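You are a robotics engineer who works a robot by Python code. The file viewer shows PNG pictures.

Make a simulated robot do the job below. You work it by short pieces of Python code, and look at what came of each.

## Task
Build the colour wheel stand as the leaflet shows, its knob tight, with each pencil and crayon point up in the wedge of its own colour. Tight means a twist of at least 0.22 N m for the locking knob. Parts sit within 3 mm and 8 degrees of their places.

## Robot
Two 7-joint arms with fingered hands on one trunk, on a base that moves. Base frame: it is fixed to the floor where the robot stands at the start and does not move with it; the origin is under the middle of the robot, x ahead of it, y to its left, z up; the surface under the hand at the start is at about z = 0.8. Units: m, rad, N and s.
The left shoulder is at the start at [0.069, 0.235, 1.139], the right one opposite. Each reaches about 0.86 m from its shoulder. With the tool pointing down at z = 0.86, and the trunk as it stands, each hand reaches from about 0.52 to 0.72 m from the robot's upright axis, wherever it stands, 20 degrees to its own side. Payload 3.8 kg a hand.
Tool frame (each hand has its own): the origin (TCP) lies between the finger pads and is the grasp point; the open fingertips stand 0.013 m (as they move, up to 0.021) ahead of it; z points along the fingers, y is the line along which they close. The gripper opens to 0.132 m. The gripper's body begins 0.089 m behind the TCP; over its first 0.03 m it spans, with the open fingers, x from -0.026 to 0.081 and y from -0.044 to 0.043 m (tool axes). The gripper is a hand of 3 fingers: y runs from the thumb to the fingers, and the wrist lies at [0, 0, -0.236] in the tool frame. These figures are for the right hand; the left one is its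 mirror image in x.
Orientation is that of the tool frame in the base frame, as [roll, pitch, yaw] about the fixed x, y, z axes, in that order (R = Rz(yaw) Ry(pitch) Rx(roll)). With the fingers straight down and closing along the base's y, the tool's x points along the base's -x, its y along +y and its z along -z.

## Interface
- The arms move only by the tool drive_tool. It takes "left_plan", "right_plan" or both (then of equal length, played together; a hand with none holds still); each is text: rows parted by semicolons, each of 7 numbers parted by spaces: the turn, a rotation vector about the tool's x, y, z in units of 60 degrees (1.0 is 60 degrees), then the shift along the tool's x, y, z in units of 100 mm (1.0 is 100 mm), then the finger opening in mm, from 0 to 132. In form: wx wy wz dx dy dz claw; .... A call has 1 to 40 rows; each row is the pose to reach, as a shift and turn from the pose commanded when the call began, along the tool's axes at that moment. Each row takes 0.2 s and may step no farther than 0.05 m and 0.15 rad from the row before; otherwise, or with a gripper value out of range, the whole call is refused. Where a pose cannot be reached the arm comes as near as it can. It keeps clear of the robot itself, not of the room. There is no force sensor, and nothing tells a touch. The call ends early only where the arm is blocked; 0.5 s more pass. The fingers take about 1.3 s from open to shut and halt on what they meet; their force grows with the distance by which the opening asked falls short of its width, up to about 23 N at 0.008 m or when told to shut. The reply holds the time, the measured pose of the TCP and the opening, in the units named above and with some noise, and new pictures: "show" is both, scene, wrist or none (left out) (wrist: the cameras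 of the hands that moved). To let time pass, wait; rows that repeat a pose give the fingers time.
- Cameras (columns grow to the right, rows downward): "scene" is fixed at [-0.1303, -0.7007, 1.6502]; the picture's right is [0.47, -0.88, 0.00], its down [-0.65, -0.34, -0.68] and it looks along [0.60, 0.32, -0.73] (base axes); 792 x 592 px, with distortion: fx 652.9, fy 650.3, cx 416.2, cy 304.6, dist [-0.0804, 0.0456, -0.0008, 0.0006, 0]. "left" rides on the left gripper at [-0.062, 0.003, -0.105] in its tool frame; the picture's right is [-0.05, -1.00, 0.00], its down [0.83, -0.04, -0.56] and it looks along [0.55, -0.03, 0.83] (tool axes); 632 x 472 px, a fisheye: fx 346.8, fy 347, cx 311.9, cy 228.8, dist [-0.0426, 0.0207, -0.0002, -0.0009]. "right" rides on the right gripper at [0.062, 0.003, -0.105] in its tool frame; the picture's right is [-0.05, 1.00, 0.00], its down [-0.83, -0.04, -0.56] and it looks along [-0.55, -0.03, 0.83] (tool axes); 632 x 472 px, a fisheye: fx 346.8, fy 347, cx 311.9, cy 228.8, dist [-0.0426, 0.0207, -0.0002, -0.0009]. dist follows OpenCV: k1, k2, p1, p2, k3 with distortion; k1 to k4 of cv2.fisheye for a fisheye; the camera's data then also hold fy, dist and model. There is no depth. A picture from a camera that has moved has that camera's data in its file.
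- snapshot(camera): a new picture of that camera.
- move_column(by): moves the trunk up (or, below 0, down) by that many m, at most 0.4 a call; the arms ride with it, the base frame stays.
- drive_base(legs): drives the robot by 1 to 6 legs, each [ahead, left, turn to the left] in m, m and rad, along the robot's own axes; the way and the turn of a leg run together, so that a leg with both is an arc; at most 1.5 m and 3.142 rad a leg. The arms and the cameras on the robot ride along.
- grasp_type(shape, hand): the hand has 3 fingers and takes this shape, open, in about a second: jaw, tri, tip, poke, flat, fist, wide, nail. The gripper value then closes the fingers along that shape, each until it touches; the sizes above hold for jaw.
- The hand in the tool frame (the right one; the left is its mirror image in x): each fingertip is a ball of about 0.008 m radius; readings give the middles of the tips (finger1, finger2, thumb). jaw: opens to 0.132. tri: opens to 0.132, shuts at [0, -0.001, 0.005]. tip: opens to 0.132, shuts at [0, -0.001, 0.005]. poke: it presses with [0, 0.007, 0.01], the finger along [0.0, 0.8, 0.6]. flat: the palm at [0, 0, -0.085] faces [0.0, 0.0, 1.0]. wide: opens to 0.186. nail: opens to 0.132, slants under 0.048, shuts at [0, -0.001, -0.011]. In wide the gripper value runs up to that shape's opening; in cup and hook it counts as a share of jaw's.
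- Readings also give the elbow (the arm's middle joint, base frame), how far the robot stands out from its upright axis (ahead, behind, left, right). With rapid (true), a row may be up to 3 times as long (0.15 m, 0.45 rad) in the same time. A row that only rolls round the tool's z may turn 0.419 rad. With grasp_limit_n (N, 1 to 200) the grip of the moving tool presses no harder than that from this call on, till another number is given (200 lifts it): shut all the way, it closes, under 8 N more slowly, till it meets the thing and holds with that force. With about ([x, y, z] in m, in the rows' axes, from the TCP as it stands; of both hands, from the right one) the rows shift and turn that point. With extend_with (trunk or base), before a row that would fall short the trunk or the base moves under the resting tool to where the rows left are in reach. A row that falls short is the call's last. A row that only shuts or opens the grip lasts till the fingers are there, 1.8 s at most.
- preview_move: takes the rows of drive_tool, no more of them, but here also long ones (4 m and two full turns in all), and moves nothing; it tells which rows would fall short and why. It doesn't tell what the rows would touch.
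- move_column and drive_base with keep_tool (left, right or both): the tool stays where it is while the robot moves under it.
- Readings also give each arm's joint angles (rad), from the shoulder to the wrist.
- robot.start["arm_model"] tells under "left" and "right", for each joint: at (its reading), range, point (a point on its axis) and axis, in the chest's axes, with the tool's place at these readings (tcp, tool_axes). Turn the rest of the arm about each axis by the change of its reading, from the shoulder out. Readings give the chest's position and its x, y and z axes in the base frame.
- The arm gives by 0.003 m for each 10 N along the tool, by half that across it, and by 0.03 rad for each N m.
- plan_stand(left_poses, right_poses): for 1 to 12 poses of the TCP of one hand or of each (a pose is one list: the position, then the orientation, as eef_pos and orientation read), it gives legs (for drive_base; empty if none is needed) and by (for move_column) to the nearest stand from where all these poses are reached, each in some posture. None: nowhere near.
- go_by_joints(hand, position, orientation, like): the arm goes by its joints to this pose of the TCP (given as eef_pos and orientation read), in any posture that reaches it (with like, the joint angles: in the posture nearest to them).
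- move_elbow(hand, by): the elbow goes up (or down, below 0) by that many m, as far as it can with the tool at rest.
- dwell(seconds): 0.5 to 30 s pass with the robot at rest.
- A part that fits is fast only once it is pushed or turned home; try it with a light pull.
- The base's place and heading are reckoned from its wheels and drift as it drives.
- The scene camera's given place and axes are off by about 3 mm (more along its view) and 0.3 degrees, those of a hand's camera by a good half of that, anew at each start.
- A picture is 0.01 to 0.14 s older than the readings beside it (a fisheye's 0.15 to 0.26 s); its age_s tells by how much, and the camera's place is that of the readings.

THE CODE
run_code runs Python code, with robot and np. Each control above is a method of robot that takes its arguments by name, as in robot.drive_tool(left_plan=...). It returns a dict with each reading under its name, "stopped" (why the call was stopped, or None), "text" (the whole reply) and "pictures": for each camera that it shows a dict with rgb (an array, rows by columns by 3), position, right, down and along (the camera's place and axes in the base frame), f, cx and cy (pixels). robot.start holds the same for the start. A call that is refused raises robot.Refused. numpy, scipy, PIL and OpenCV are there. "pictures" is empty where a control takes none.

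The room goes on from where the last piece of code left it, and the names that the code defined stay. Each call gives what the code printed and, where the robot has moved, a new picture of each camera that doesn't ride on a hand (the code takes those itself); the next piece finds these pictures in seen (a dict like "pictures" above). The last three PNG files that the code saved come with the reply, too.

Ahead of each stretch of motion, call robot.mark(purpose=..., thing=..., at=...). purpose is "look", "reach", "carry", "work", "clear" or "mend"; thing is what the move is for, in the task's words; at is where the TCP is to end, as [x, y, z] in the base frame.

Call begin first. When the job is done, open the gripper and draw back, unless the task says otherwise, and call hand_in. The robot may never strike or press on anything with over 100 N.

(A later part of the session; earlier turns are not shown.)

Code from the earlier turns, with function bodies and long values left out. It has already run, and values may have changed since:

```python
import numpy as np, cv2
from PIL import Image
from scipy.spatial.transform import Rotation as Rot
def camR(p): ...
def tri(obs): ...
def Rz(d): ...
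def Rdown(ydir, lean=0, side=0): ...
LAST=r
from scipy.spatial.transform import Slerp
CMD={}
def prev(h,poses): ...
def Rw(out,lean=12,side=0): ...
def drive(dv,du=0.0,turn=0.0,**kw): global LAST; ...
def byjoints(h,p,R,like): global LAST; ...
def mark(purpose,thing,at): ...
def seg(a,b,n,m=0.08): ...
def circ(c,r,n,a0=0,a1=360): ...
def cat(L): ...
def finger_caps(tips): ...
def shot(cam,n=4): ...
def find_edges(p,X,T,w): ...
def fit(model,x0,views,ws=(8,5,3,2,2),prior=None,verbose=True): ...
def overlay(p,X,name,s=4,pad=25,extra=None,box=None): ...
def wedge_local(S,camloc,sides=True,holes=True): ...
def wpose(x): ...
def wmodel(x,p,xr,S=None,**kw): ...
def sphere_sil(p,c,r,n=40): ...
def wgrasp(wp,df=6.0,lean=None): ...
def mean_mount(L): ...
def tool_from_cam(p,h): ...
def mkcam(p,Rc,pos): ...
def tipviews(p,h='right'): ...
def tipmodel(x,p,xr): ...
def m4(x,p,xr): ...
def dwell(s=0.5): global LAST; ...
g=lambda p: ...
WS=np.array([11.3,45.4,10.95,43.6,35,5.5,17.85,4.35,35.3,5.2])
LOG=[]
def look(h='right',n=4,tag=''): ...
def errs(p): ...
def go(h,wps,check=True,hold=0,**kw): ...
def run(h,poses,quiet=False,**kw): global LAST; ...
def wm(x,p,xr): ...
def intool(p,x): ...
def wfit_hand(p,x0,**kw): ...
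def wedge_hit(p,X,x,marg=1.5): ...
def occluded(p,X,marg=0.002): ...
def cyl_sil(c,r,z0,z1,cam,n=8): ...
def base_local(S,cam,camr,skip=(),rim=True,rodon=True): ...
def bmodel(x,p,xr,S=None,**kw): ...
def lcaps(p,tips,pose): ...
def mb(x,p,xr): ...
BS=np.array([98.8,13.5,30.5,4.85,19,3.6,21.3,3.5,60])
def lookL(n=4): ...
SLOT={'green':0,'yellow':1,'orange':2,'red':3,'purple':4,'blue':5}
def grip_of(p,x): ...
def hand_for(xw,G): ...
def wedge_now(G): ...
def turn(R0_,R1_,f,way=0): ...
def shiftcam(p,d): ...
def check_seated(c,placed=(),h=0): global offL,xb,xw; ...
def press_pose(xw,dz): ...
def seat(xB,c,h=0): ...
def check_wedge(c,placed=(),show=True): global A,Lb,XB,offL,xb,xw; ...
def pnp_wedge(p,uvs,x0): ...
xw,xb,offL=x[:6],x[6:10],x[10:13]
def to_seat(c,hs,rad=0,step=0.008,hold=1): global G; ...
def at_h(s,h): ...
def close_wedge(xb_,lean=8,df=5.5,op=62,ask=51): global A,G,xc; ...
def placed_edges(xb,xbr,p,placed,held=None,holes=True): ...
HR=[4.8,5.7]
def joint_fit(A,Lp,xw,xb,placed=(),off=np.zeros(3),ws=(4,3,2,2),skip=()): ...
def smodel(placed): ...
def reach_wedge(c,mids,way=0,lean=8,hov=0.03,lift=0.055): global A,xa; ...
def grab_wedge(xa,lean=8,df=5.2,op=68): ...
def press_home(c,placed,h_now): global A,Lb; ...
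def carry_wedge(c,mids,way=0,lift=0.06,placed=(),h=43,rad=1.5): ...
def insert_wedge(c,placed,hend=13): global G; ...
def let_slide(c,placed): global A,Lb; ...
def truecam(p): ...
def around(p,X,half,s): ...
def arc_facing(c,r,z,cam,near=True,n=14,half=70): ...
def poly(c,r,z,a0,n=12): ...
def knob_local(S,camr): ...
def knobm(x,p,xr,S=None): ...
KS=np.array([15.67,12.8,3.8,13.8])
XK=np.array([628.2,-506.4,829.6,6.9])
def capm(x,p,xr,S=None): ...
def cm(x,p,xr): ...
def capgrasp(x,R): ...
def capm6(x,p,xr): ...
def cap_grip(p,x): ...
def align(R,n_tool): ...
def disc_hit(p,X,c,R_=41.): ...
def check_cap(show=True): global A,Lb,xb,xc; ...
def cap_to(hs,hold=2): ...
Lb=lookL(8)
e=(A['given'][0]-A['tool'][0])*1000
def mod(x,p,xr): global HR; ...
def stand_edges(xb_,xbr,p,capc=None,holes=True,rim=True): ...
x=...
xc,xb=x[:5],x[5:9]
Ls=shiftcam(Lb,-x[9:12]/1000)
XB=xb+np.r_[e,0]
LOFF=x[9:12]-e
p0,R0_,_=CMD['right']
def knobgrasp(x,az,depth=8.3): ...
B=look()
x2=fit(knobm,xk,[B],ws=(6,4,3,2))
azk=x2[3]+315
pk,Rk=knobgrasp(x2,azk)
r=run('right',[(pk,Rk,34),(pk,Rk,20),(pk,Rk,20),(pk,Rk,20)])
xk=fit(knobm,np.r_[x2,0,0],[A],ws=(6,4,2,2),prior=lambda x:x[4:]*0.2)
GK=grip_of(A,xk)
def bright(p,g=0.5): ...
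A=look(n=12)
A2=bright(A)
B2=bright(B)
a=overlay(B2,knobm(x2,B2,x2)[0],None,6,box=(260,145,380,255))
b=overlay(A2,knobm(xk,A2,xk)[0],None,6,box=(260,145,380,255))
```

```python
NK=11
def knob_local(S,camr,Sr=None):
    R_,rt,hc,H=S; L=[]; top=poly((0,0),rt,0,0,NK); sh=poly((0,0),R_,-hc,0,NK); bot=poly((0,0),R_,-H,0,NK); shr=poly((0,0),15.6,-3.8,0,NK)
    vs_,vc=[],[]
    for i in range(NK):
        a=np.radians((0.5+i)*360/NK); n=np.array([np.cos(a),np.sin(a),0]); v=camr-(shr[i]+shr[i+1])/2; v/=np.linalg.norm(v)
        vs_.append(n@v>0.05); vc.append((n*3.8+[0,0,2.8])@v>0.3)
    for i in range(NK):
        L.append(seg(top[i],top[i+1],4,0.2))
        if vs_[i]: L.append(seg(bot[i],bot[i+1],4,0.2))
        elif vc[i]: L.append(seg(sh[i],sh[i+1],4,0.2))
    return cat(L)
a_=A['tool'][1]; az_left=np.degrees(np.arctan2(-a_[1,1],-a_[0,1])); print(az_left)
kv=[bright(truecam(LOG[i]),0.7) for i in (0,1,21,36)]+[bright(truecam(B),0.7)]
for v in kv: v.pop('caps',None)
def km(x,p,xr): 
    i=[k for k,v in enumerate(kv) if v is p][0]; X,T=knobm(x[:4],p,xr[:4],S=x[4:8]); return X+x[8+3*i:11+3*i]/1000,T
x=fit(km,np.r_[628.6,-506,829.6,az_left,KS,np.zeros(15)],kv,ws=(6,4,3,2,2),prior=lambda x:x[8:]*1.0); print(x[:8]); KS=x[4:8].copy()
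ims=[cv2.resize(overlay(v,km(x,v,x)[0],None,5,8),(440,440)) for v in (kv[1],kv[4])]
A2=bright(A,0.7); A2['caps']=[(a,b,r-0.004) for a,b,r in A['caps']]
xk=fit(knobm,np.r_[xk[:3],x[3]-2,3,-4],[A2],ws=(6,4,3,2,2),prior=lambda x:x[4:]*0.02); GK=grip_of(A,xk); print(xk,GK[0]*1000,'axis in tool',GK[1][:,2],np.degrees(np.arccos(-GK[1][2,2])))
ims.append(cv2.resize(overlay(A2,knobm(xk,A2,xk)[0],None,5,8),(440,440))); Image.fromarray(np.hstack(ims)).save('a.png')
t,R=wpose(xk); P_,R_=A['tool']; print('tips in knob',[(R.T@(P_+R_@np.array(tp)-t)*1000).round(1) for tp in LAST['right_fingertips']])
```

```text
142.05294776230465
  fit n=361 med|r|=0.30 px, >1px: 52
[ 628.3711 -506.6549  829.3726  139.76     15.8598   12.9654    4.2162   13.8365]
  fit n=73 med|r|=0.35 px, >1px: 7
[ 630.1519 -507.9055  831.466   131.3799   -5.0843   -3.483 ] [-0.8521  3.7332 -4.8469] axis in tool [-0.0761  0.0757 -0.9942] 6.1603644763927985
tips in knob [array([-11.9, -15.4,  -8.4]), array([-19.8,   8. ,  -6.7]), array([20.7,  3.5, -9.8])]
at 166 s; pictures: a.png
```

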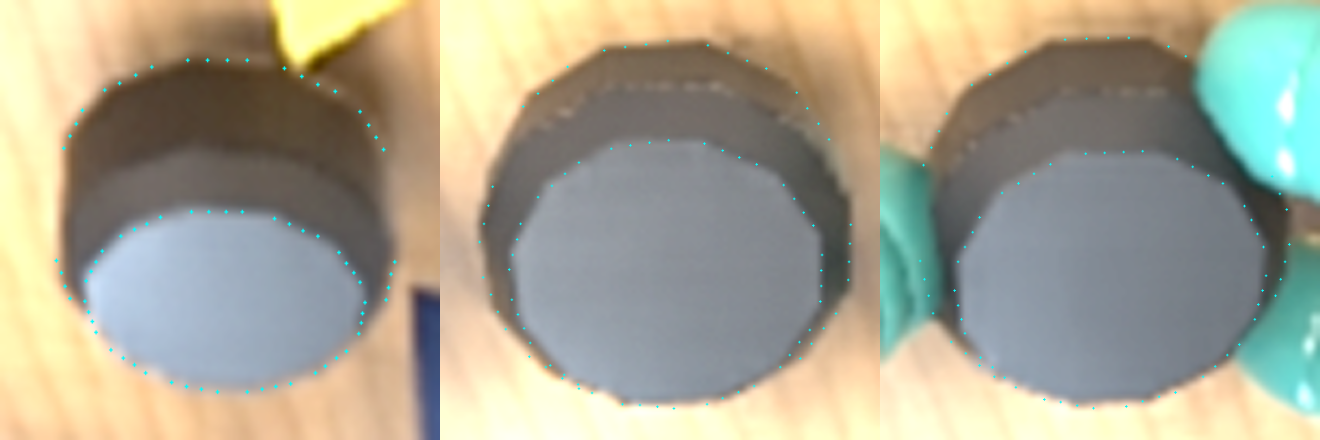

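```python
XB=np.array([608.3,103.8,817.3,-5.15])
Rh=align(Rdown(40),GK[1][:,2]); ph=np.r_[XB[:2]+[1.3,-0.3],906]/1000-Rh@GK[0]; p0,R0_,_=CMD['right']
mark('carry','locking knob',ph-[0,0,0.012])
go('right',[(p0+[0,0,0.05],R0_),([0.59,-0.35,0.94],turn(R0_,Rh,0.25)),([0.59,0.03,0.95],turn(R0_,Rh,0.9)),(ph+[0,0,0.02],Rh),(ph,Rh)],step=0.044,hold=3,blend=0.02)
print(LAST['right_fingertips'])
def knob_now():
    P_,R_=CMD['right'][:2]; return np.r_[(P_+R_@GK[0])*1000,Rot.from_matrix(R_@GK[1]).as_euler('ZYX',degrees=True)]
def ball_hit(p,X,c,r):
    o=p['position']; d=X-o; L=np.linalg.norm(d,axis=1); d=d/L[:,None]; s=np.clip(d@(c-o),0,L); return np.linalg.norm(o+d*s[:,None]-c,axis=1)<r
def check_knob(show=True,x0=None):
    global A,Lb,xk,xb,offL
    A=look(n=6); Lb=lookL(8); e=(A['given'][0]-A['tool'][0])*1000; print(errs(A))
    A['caps']=[(a,b,r-0.003) for a,b,r in A['caps']]; Lb['caps']+=A['caps']
    def mod(x,p,xr):
        cc=np.r_[xr[6:8],xr[8]+39.3]; X,T=stand_edges(x[6:10],xr[6:10],p,cc,holes=False); Xr,_=stand_edges(xr[6:10],xr[6:10],p,cc,holes=False)
        k=~ball_hit(p,Xr,(xr[:3]-[0,0,7])/1000,0.019)
        X,T=cat([knobm(x[:6],p,xr[:6]),(X[k],T[k])]); return (X+x[10:13]/1000 if p is Lb else X),T
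    x=fit(mod,np.r_[knob_now() if x0 is None else x0,XB-np.r_[e,0],LOFF+e],[A,Lb],ws=(6,4,3,2,2),prior=lambda x:np.r_[x[4:6]*0.02,(x[10:]-LOFF-e)*0.1])
    xk,xb,offL=x[:6],x[6:10],x[10:]; t,R=wpose(xk); bot=t*1000-R[:,2]*16
    print('knob',xk,'base(true)',xb+np.r_[e,0],'offL',x[10:]-e,'\ntop-axis',xk[:2]-xb[:2],'bottom-axis',bot[:2]-xb[:2],'top above wedges',xk[2]-xb[2]-36,'axis',R[:,2],'slip',(grip_of(A,xk)[0]-GK[0])*1000)
    rodX=np.array([np.r_[xb[:2],xb[2]+z] for z in (50,55,61.6)])/1000
    a=overlay(A,mod(x,A,x)[0],None,3,box=(190,60,450,300)); b=overlay(Lb,mod(x,Lb,x)[0],None,9,box=(285,75,370,155),extra=rodX+x[10:13]/1000)
    Image.fromarray(np.hstack([a,b])).save('a.png')
check_knob()
```

```text
right t=170.9 pos [0.6069 0.1028 0.9018] err mm [0.2 1.1 1. ] rot err deg [ 0.29  0.12 -0.28] w 0.0257 q [ 1.76  0.65 -1.18  1.54 -1.74  1.63 -2.44] elbow [ 0.5  -0.19  1.12] chest z 1.1296
[[0.0121, 0.0183, 0.0048], [-0.0118, 0.0211, 0.0041], [-0.0002, -0.019, 0.0032]]
read-cmd [0.2 1.1 1. ] given-cmd [ 0.3  1.4 -0.4] rot [ 0.32  0.05 -0.2 ]
  fit n=393 med|r|=0.27 px, >1px: 53
knob [ 609.5054  103.8016  905.9822 -149.4405   -0.8414    0.5081] base(true) [608.9802 106.7584 817.8461  -5.2765] offL [-1.6607  1.7285 -0.5099] 
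top-axis [ 0.8144 -1.5641] bottom-axis [ 0.6842 -1.8058] top above wedges 51.696133093546564 axis [0.0081 0.0151 0.9999] slip [0.2927 0.1205 0.0047]
at 171 s; pictures: scene, a.png
```

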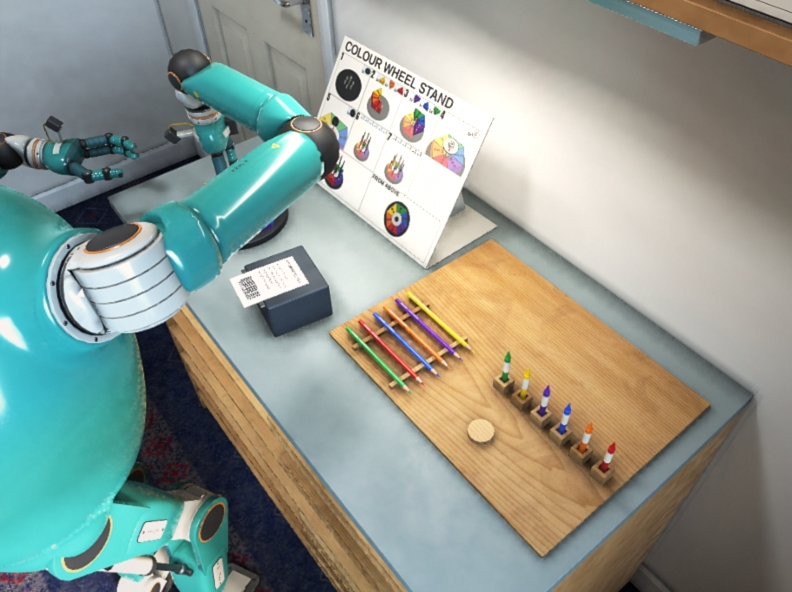

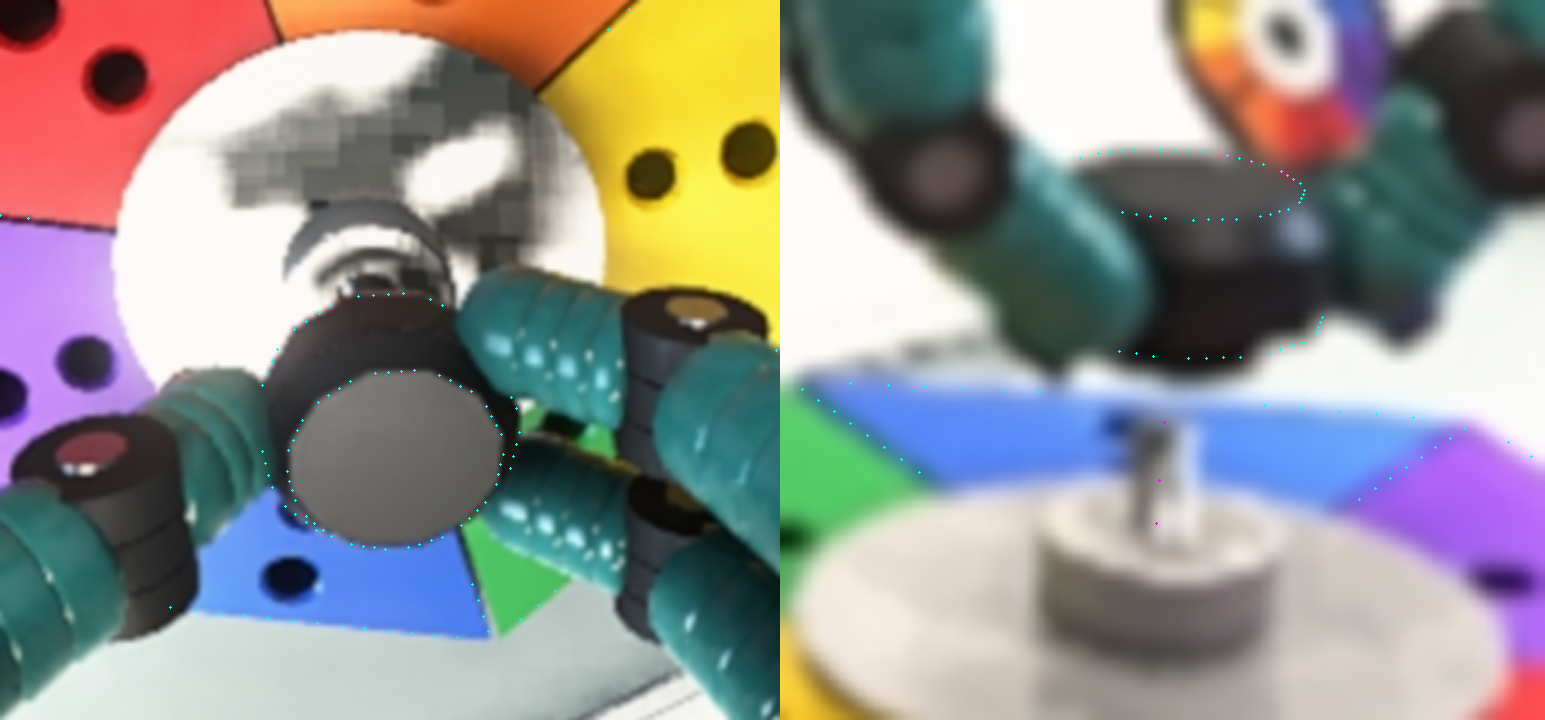

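```python
Lq=lookL(16); Ls=shiftcam(Lq,-offL/1000); Ls.pop('caps')
t,R=wpose(xk); X=np.vstack([t+(circ([0,0,z],r,24)[0])@R.T/1000 for z,r in ((-18.3,7),)])
ax=np.array([np.r_[xb[:2],xb[2]+z] for z in np.arange(40,95,5)])/1000
overlay(Ls,X,'a.png',14,box=(300,85,358,145),extra=ax)
ev_=camR(Lq)[:,0]; print(ev_)
```

```text
[-0.9024 -0.4277  0.0518]
at 171 s; pictures: a.png
```

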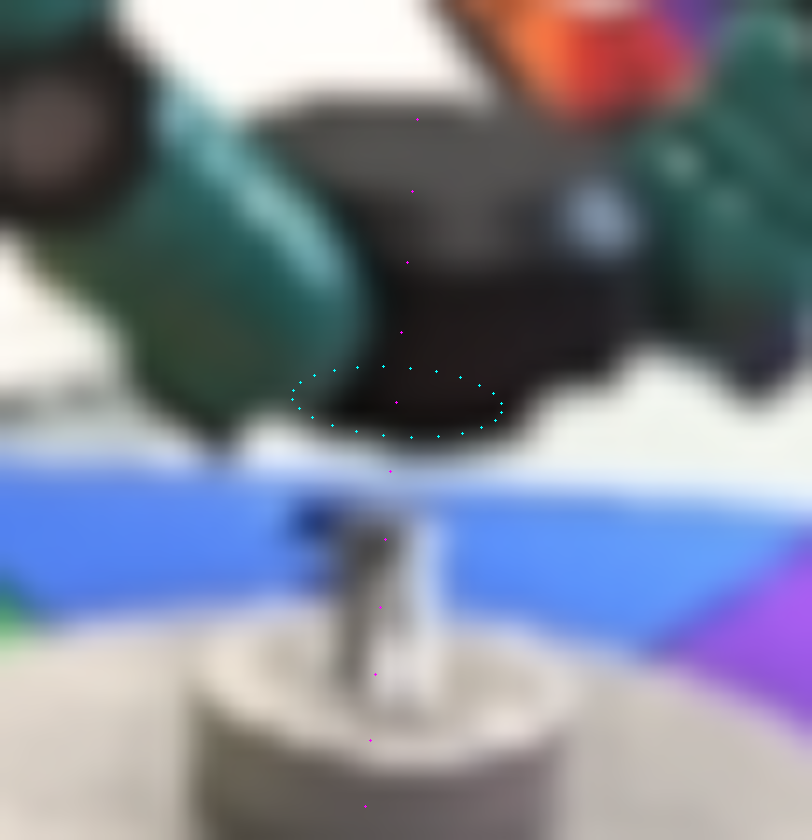

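```python
GK=grip_of(A,xk); P_,R_,g=CMD['right']; Rn=align(R_,GK[1][:,2]); Rn=Slerp([0,1],Rot.from_matrix([R_,Rn]))([0.6]).as_matrix()[0]
AX=xb[:2]+[0.2,0.1]; ZW=xb[2]+36
def knob_pose(h,R): return np.r_[AX,ZW+h]/1000-R@GK[0],R,CMD['right'][2]
ps=[knob_pose(h,Rn) for h in (50.5,48.5,46.5,44.5,42.5,41,41,41)]
run('right',ps); check_knob(); print(LAST['right_fingertips'])
```

```text
right t=172.6 pos [0.6077 0.1035 0.8897] err mm [ 1.6  0.1 -0.4] rot err deg [ 0.04 -0.11 -0.3 ] w 0.0257 q [ 1.74  0.64 -1.19  1.54 -1.76  1.6  -2.44] elbow [ 0.5  -0.18  1.11] chest z 1.1296
read-cmd [ 1.6  0.1 -0.4] given-cmd [1.1 0.1 0.8] rot [-0.09 -0.09 -0.28]
  fit n=389 med|r|=0.21 px, >1px: 50
knob [ 608.8376  105.4731  895.2894 -153.9251   -0.4729    0.3819] base(true) [608.9543 105.8016 819.9449  -5.2964] offL [-1.6645  2.5938 -2.561 ] 
top-axis [ 1.024  -0.2166] bottom-axis [ 0.9523 -0.3704] top above wedges 40.19112080148034 axis [0.0045 0.0096 0.9999] slip [ 0.0396 -0.0356 -0.0093]
[[0.0121, 0.0183, 0.0048], [-0.0118, 0.0211, 0.0041], [-0.0002, -0.019, 0.0032]]
at 173 s; pictures: scene, a.png
```

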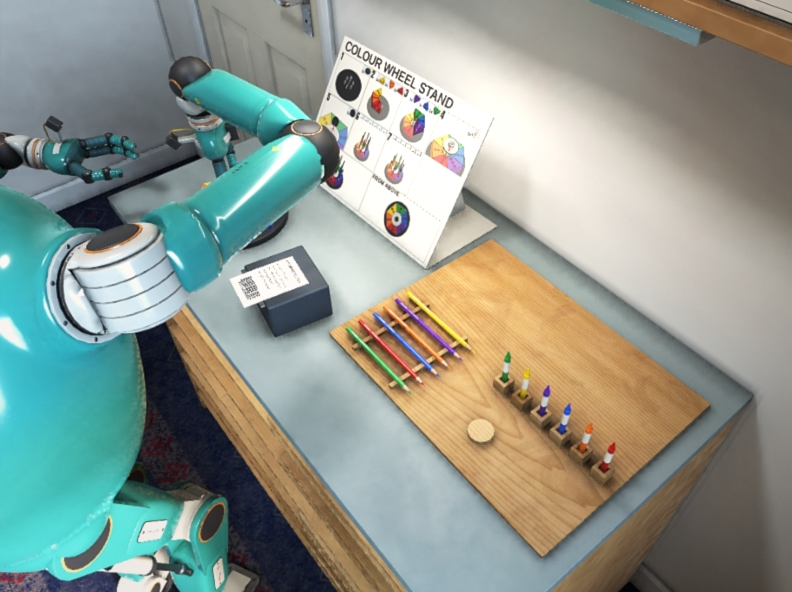

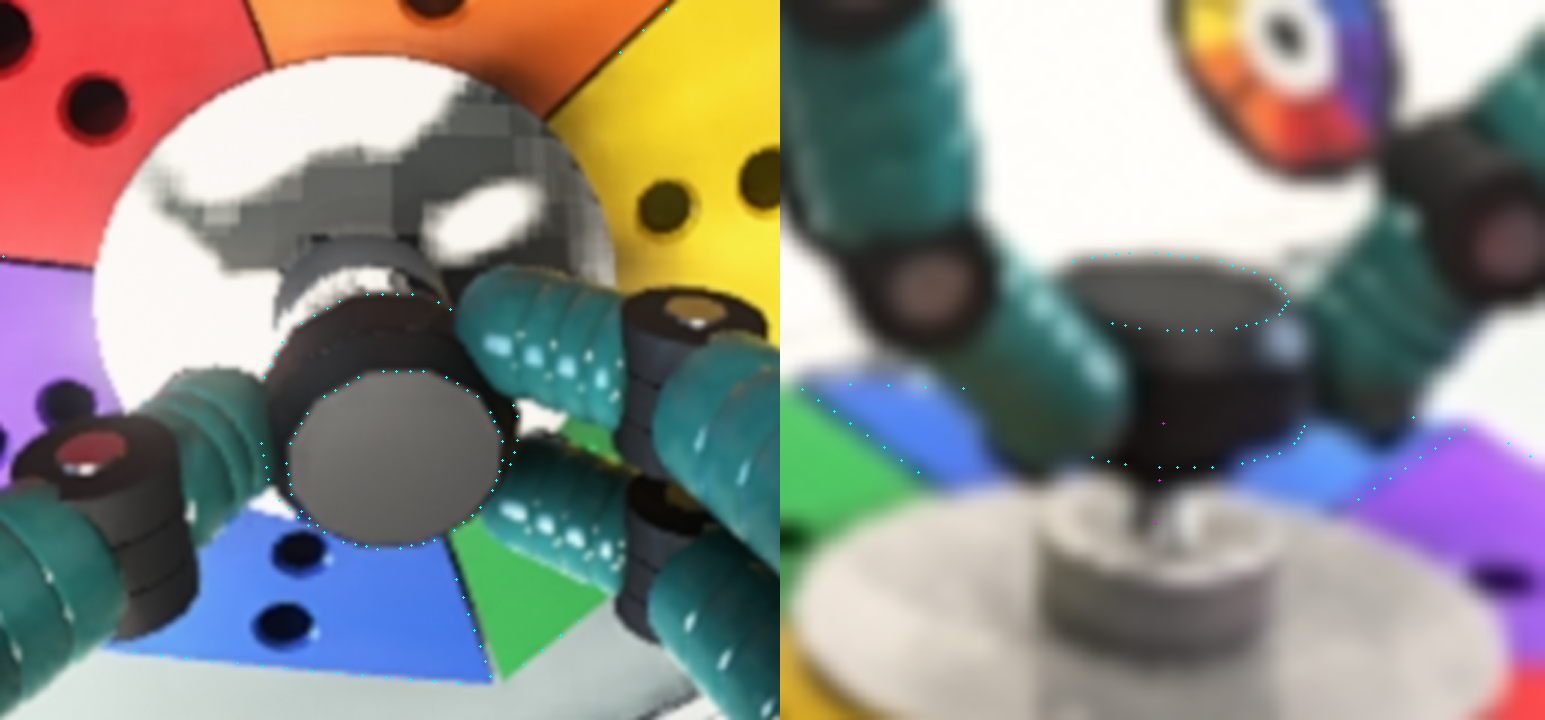

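```python
AX=xb[:2]+[0.2,0.0]; ZW=xb[2]+36; Rn=CMD['right'][1]
mark('work','locking knob',knob_pose(33,Rn)[0])
run('right',[knob_pose(h,Rn) for h in (39,37.5,36,36,36)]); check_knob()
```

```text
right t=173.7 pos [0.6065 0.1043 0.887 ] err mm [1.2 0.7 1.1] rot err deg [ 0.01 -0.07 -0.36] w 0.0257 q [ 1.74  0.64 -1.19  1.54 -1.77  1.6  -2.44] elbow [ 0.5  -0.19  1.11] chest z 1.1296
read-cmd [1.2 0.7 1.1] given-cmd [0.6 0.8 1.2] rot [ 0.11 -0.1  -0.31]
  fit n=384 med|r|=0.20 px, >1px: 44
knob [ 608.1714  105.7838  891.4268 -154.9579   -0.5289   -0.0413] base(true) [608.2283 106.6623 818.5517  -5.2812] offL [-0.7758  1.7012 -1.525 ] 
top-axis [ 0.5539 -0.0696] bottom-axis [ 0.4152 -0.1217] top above wedges 38.04649273469943 axis [0.0087 0.0033 1.    ] slip [-0.0525  0.2086 -0.3089]
at 174 s; pictures: scene, a.png
```

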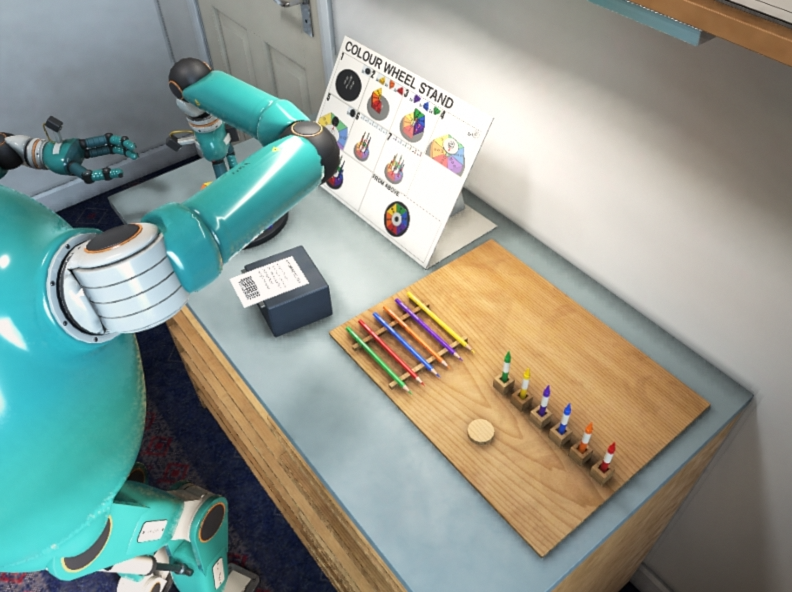

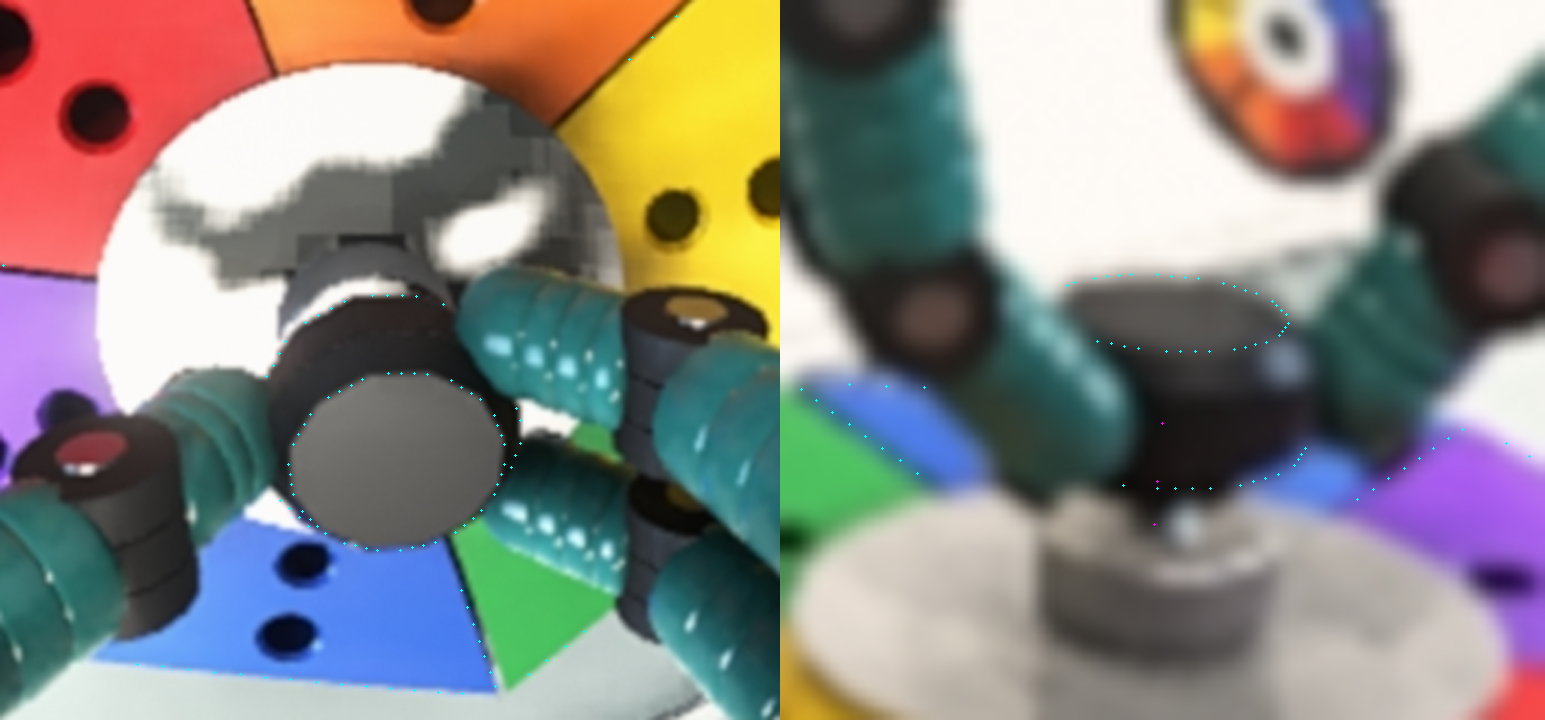

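```python
AX=xb[:2].copy(); R0k=CMD['right'][1]; hk=(CMD['right'][0]+R0k@GK[0])[2]*1000-ZW; print(hk)
n=38; v=np.ones(n); v[0]=v[-1]=0.5; f=np.cumsum(v)/v.sum()
ps=[knob_pose(hk-1.2*x,Rz(-305*x)@R0k) for x in f]; ps+=[ps[-1]]*2
if prev('right',ps):
    run('right',ps); print(LAST['right_fingertips']); check_knob()
```

```text
36.0
40 rows: every row is in reach
right t=181.8 pos [0.608  0.1013 0.8874] err mm [ 0.3 -1.1  2.7] rot err deg [ 0.01 -0.04 -0.12] w 0.0259 q [ 1.54  0.59 -0.88  1.55 -1.91  1.74  2.79] elbow [ 0.49 -0.19  1.05] chest z 1.1268
[[0.0116, 0.0175, 0.0046], [-0.0118, 0.0211, 0.0041], [-0.0004, -0.0198, 0.0031]]
read-cmd [ 0.3 -1.1  2.7] given-cmd [0.1 0.  1.3] rot [-0.03 -0.12 -0.19]
  fit n=352 med|r|=0.22 px, >1px: 46
knob [607.609  105.2451 890.3883 -92.9006   0.8297   0.5263] base(true) [607.4075 105.1952 818.6754  -5.2548] offL [-0.0188  3.2182 -1.3241] 
top-axis [0.2848 0.0875] bottom-axis [0.4433 0.3114] top above wedges 37.03373338944425 axis [-0.0099 -0.014   0.9999] slip [ 0.0237 -0.5611 -0.5429]
at 182 s; pictures: scene, a.png
```

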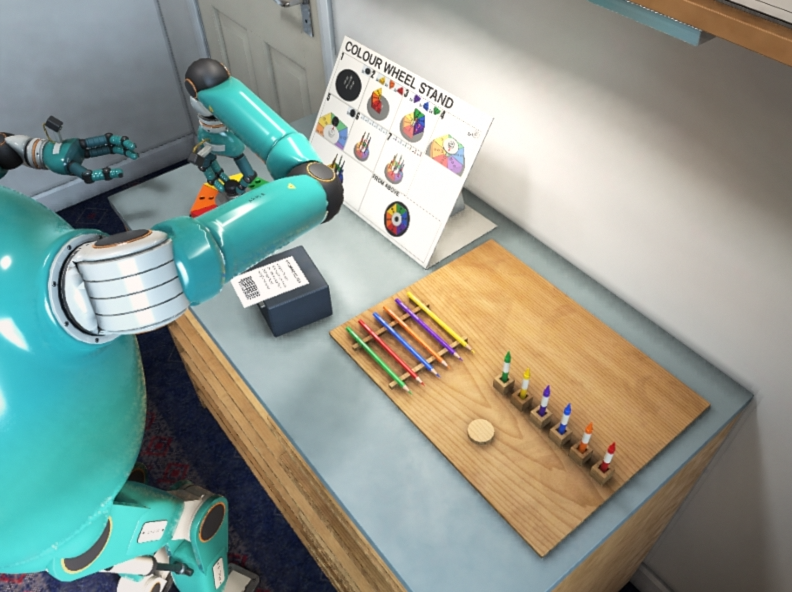

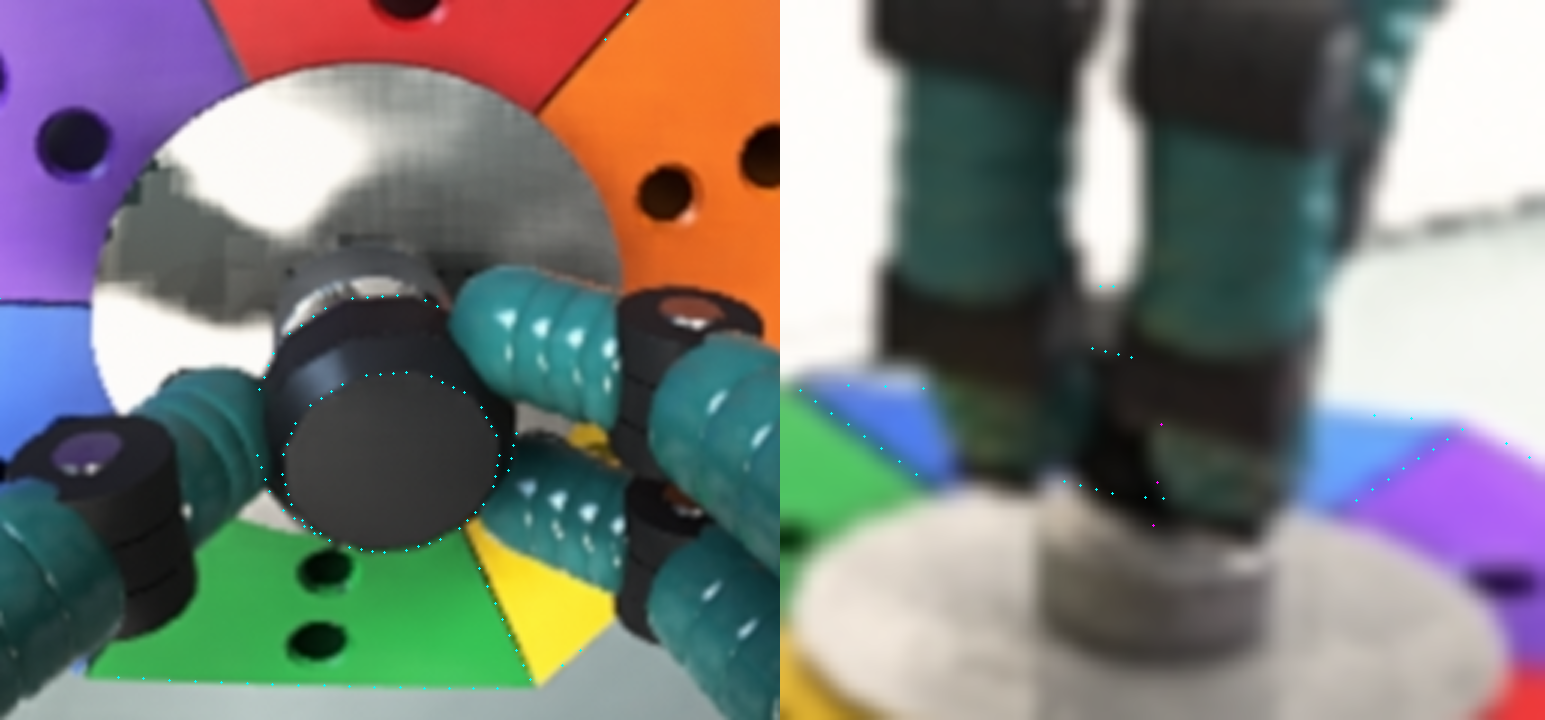

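```python
AX=np.array([607.5,105.3]); ZW=854.6; AZ0=95.0
def kp(h,az,g): return np.r_[AX,ZW+h-4.0]/1000,Rdown(az),g
def rolls(h,az0,daz,g,mx=23.0):
    n=int(np.ceil(abs(daz)/mx+1)); v=np.ones(n); v[0]=v[-1]=0.5; f=np.cumsum(v)/v.sum(); return [kp(h,az0+daz*x,g) for x in f]
def stroke(h,first=False,back=315,fwd=315,limit=6):
    global AZ0
    P_,R_,_=CMD['right']
    ps=[(P_+[0,0,0.001],R_,42),(P_+[0,0,0.001],R_,42),kp(h,AZ0,42)] if first else [(P_,R_,42),kp(h,AZ0,42)]
    ps+=rolls(h,AZ0,back,42)+[kp(h-0.5,AZ0+back,42),kp(h-0.5,AZ0+back,0)]+rolls(h-0.5,AZ0+back,-fwd,0,20.0)
    ps+=[ps[-1]]*2
    assert prev('right',ps); run('right',ps,grasp_limit_n=limit); AZ0=AZ0+back-fwd; print(LAST['right_fingertips'])
print(np.degrees(np.arctan2(CMD['right'][1][1,1],CMD['right'][1][0,1])))
stroke(37.0,first=True)
check_knob(x0=np.r_[AX,ZW+36,xk[3]-315,0,0])
```

```text
95.14843189040324
39 rows: every row is in reach
right t=190.8 pos [0.6084 0.1045 0.8867] err mm [ 0.9 -0.8 -0.4] rot err deg [ 0.03  0.   -0.21] w 0.0219 q [ 1.63  0.55 -0.97  1.42 -1.83  1.77  2.77] elbow [ 0.49 -0.17  1.07] chest z 1.1269
[[0.0121, 0.0164, 0.0046], [-0.0124, 0.0193, 0.0055], [0.0001, -0.0218, 0.0037]]
read-cmd [ 0.9 -0.8 -0.4] given-cmd [-1.7 -0.6 -2.2] rot [ 0.01 -0.02 -0.28]
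  fit n=382 med|r|=0.30 px, >1px: 57
knob [ 608.2431  105.5529  891.5886 -402.8926   -0.4782   -0.3809] base(true) [606.5591 104.6273 817.194   -4.5497] offL [ 1.0735  3.601  -0.1734] 
top-axis [0.0335 0.3593] bottom-axis [0.0589 0.1905] top above wedges 36.212375394411765 axis [-0.0016  0.0106  0.9999] slip [-0.2029 -3.6666  0.3536]
at 191 s; pictures: scene, a.png
```

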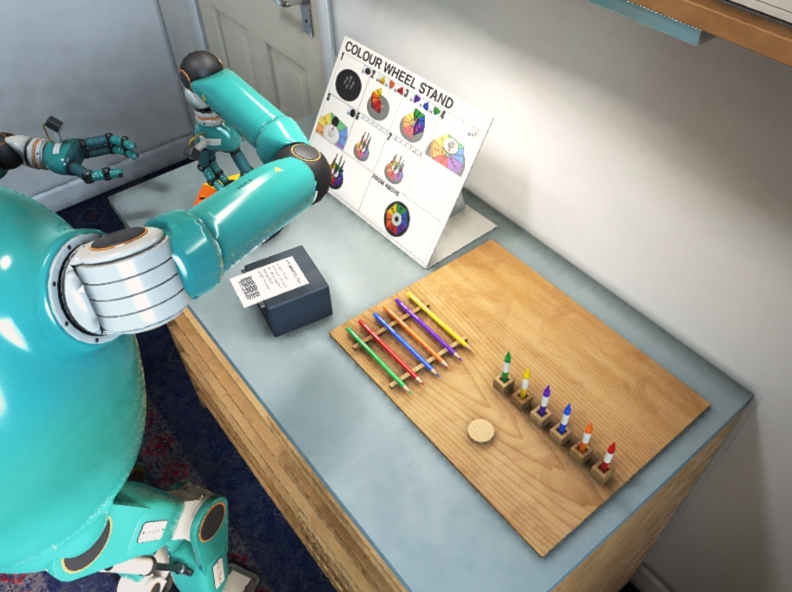

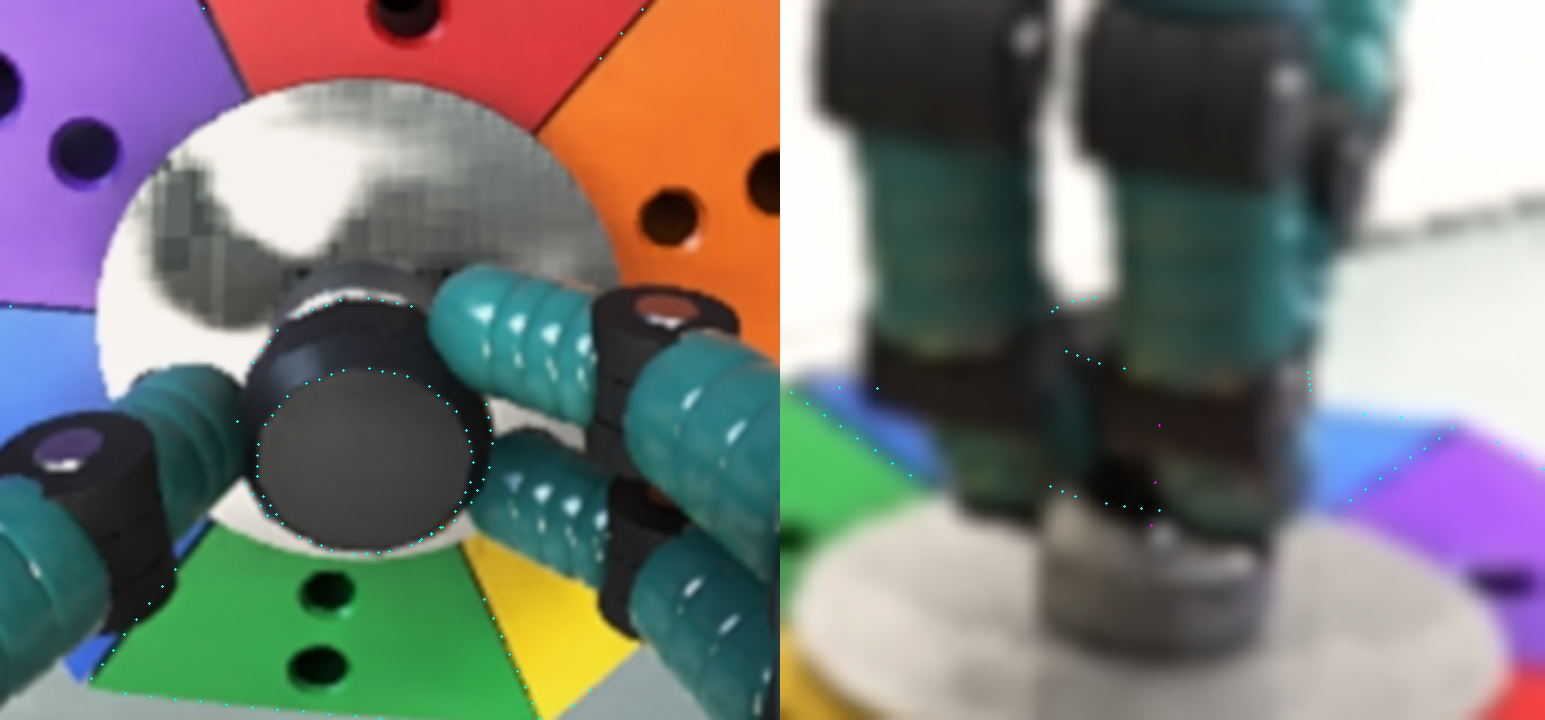

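```python
def rewind_rows(h): return [kp(h,95,42),kp(h,95,42)]+rolls(h,95,315,42)+[kp(h,410,42)]*2
def turn_rows(h): return [kp(h,410,0)]+rolls(h,410,-315,0,20.0)
HIST=[]
def knob_look(h,yaw):
    check_knob(x0=np.r_[AX,ZW+h,yaw,0,0]); HIST.append((lookL(8),A))
run('right',rewind_rows(36.0)); knob_look(36,xk[3]); h1=xk[2]-xb[2]-36
run('right',[kp(35.5,410,42)]+turn_rows(35.5)+rewind_rows(35.5),grasp_limit_n=6); knob_look(35,xk[3]-315)
def strip(L): Image.fromarray(np.hstack([cv2.resize(l['rgb'][95:150,300:355],None,fx=8,fy=8,interpolation=2) for l,a in L])).save('b.png')
strip(HIST)
```

```text
right t=195.6 pos [0.6082 0.1058 0.8865] err mm [ 0.7  0.5 -0.1] rot err deg [0.06 0.1  0.03] w 0.0426 q [ 1.78  0.62 -1.21  1.42 -1.64  1.6  -2.71] elbow [ 0.5  -0.18  1.12] chest z 1.1269
read-cmd [ 0.7  0.5 -0.1] given-cmd [ 0.1  0.2 -0.7] rot [-0.04  0.06  0.07]
  fit n=409 med|r|=0.24 px, >1px: 58
knob [ 608.6895  105.5814  891.0838 -391.5082   -0.0074    0.124 ] base(true) [608.972  105.6998 818.0453  -5.4665] offL [-1.6858  2.523  -0.7914] 
top-axis [-0.1377  0.0599] bottom-axis [-0.1178  0.0884] top above wedges 36.32619771940017 axis [-0.0012 -0.0018  1.    ] slip [-0.171  -2.8735  0.3584]
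right t=204.7 pos [0.608  0.1057 0.8862] err mm [0.5 0.4 0.1] rot err deg [ 0.08 -0.14  0.26] w 0.0422 q [ 1.78  0.62 -1.22  1.42 -1.64  1.59 -2.71] elbow [ 0.5  -0.17  1.12] chest z 1.1269
read-cmd [0.5 0.4 0.1] given-cmd [-0.5  1.2 -0.2] rot [ 0.08 -0.08  0.22]
  fit n=406 med|r|=0.24 px, >1px: 53
knob [ 608.843   105.844   889.6411 -711.8831   -0.2172   -0.3431] base(true) [608.1812 106.9685 818.0991  -5.3907] offL [-0.8903  1.4544 -0.7797] 
top-axis [0.1696 0.1054] bottom-axis [0.2431 0.0191] top above wedges 35.34809925486502 axis [-0.0046  0.0054  1.    ] slip [-0.1197 -2.5737  1.3011]
at 205 s; pictures: scene, a.png, b.png
```

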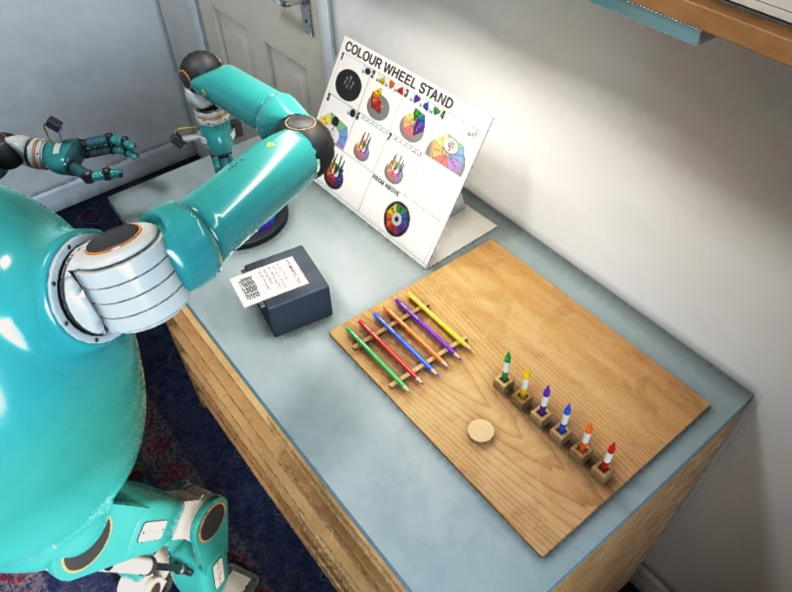

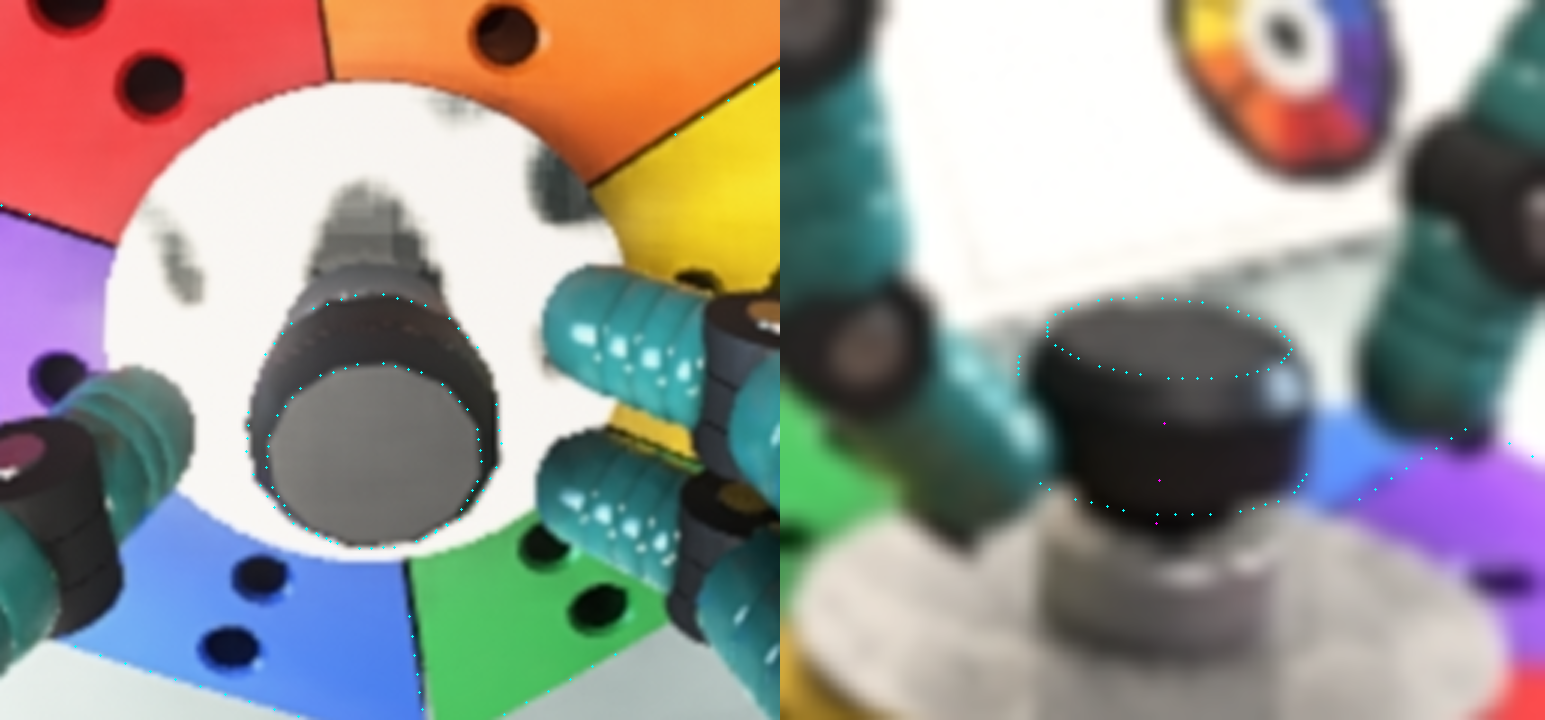

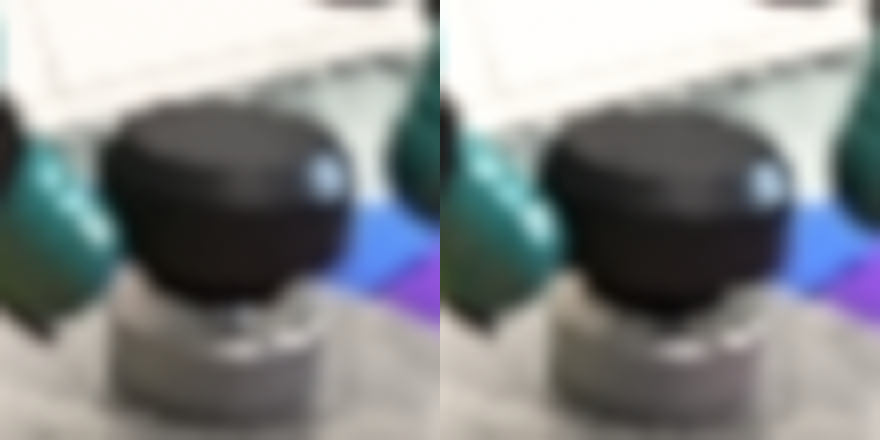

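```python
AX=np.array([608.4,105.5])
for h in (34.6,33.7):
    run('right',[kp(h,410,42)]+turn_rows(h)+rewind_rows(h),grasp_limit_n=6); knob_look(h-0.3,xk[3]-315)
strip(HIST)
```

```text
right t=213.8 pos [0.609  0.1058 0.8853] err mm [0.6 0.3 0.1] rot err deg [-0.12  0.18  0.2 ] w 0.0425 q [ 1.78  0.62 -1.22  1.41 -1.63  1.6  -2.71] elbow [ 0.5  -0.17  1.12] chest z 1.1266
read-cmd [0.6 0.3 0.1] given-cmd [-0.5  0.3 -0.3] rot [-0.18  0.3   0.15]
  fit n=403 med|r|=0.26 px, >1px: 54
knob [  608.4876   105.5358   889.3074 -1037.0257    -0.3334    -0.2771] base(true) [607.8329 105.9517 818.6065  -5.6883] offL [-0.5075  2.1899 -1.5087] 
top-axis [ 0.1052 -0.1301] bottom-axis [ 0.2261 -0.1233] top above wedges 34.39517560949173 axis [-0.0076 -0.0004  1.    ] slip [ 0.5153 -3.77    0.7348]
right t=222.9 pos [0.6093 0.1053 0.8855] err mm [ 0.9 -0.2  1.2] rot err deg [-0.08  0.14  0.32] w 0.042 q [ 1.78  0.62 -1.22  1.41 -1.63  1.6  -2.72] elbow [ 0.5  -0.17  1.12] chest z 1.1258
read-cmd [ 0.9 -0.2  1.2] given-cmd [ 0.3 -0.1  0.2] rot [-0.06  0.1   0.38]
  fit n=405 med|r|=0.23 px, >1px: 53
knob [  608.2315   105.9308   887.5005 -1345.6433    -0.1237    -0.647 ] base(true) [608.4515 105.9334 818.2125  -5.4172] offL [-1.2296  2.317  -0.9123] 
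top-axis [ 0.0685 -0.1045] bottom-axis [ 0.2461 -0.0563] top above wedges 33.45059820539848 axis [-0.0111 -0.003   0.9999] slip [ 0.9653 -3.632   1.6416]
at 223 s; pictures: scene, a.png, b.png
```

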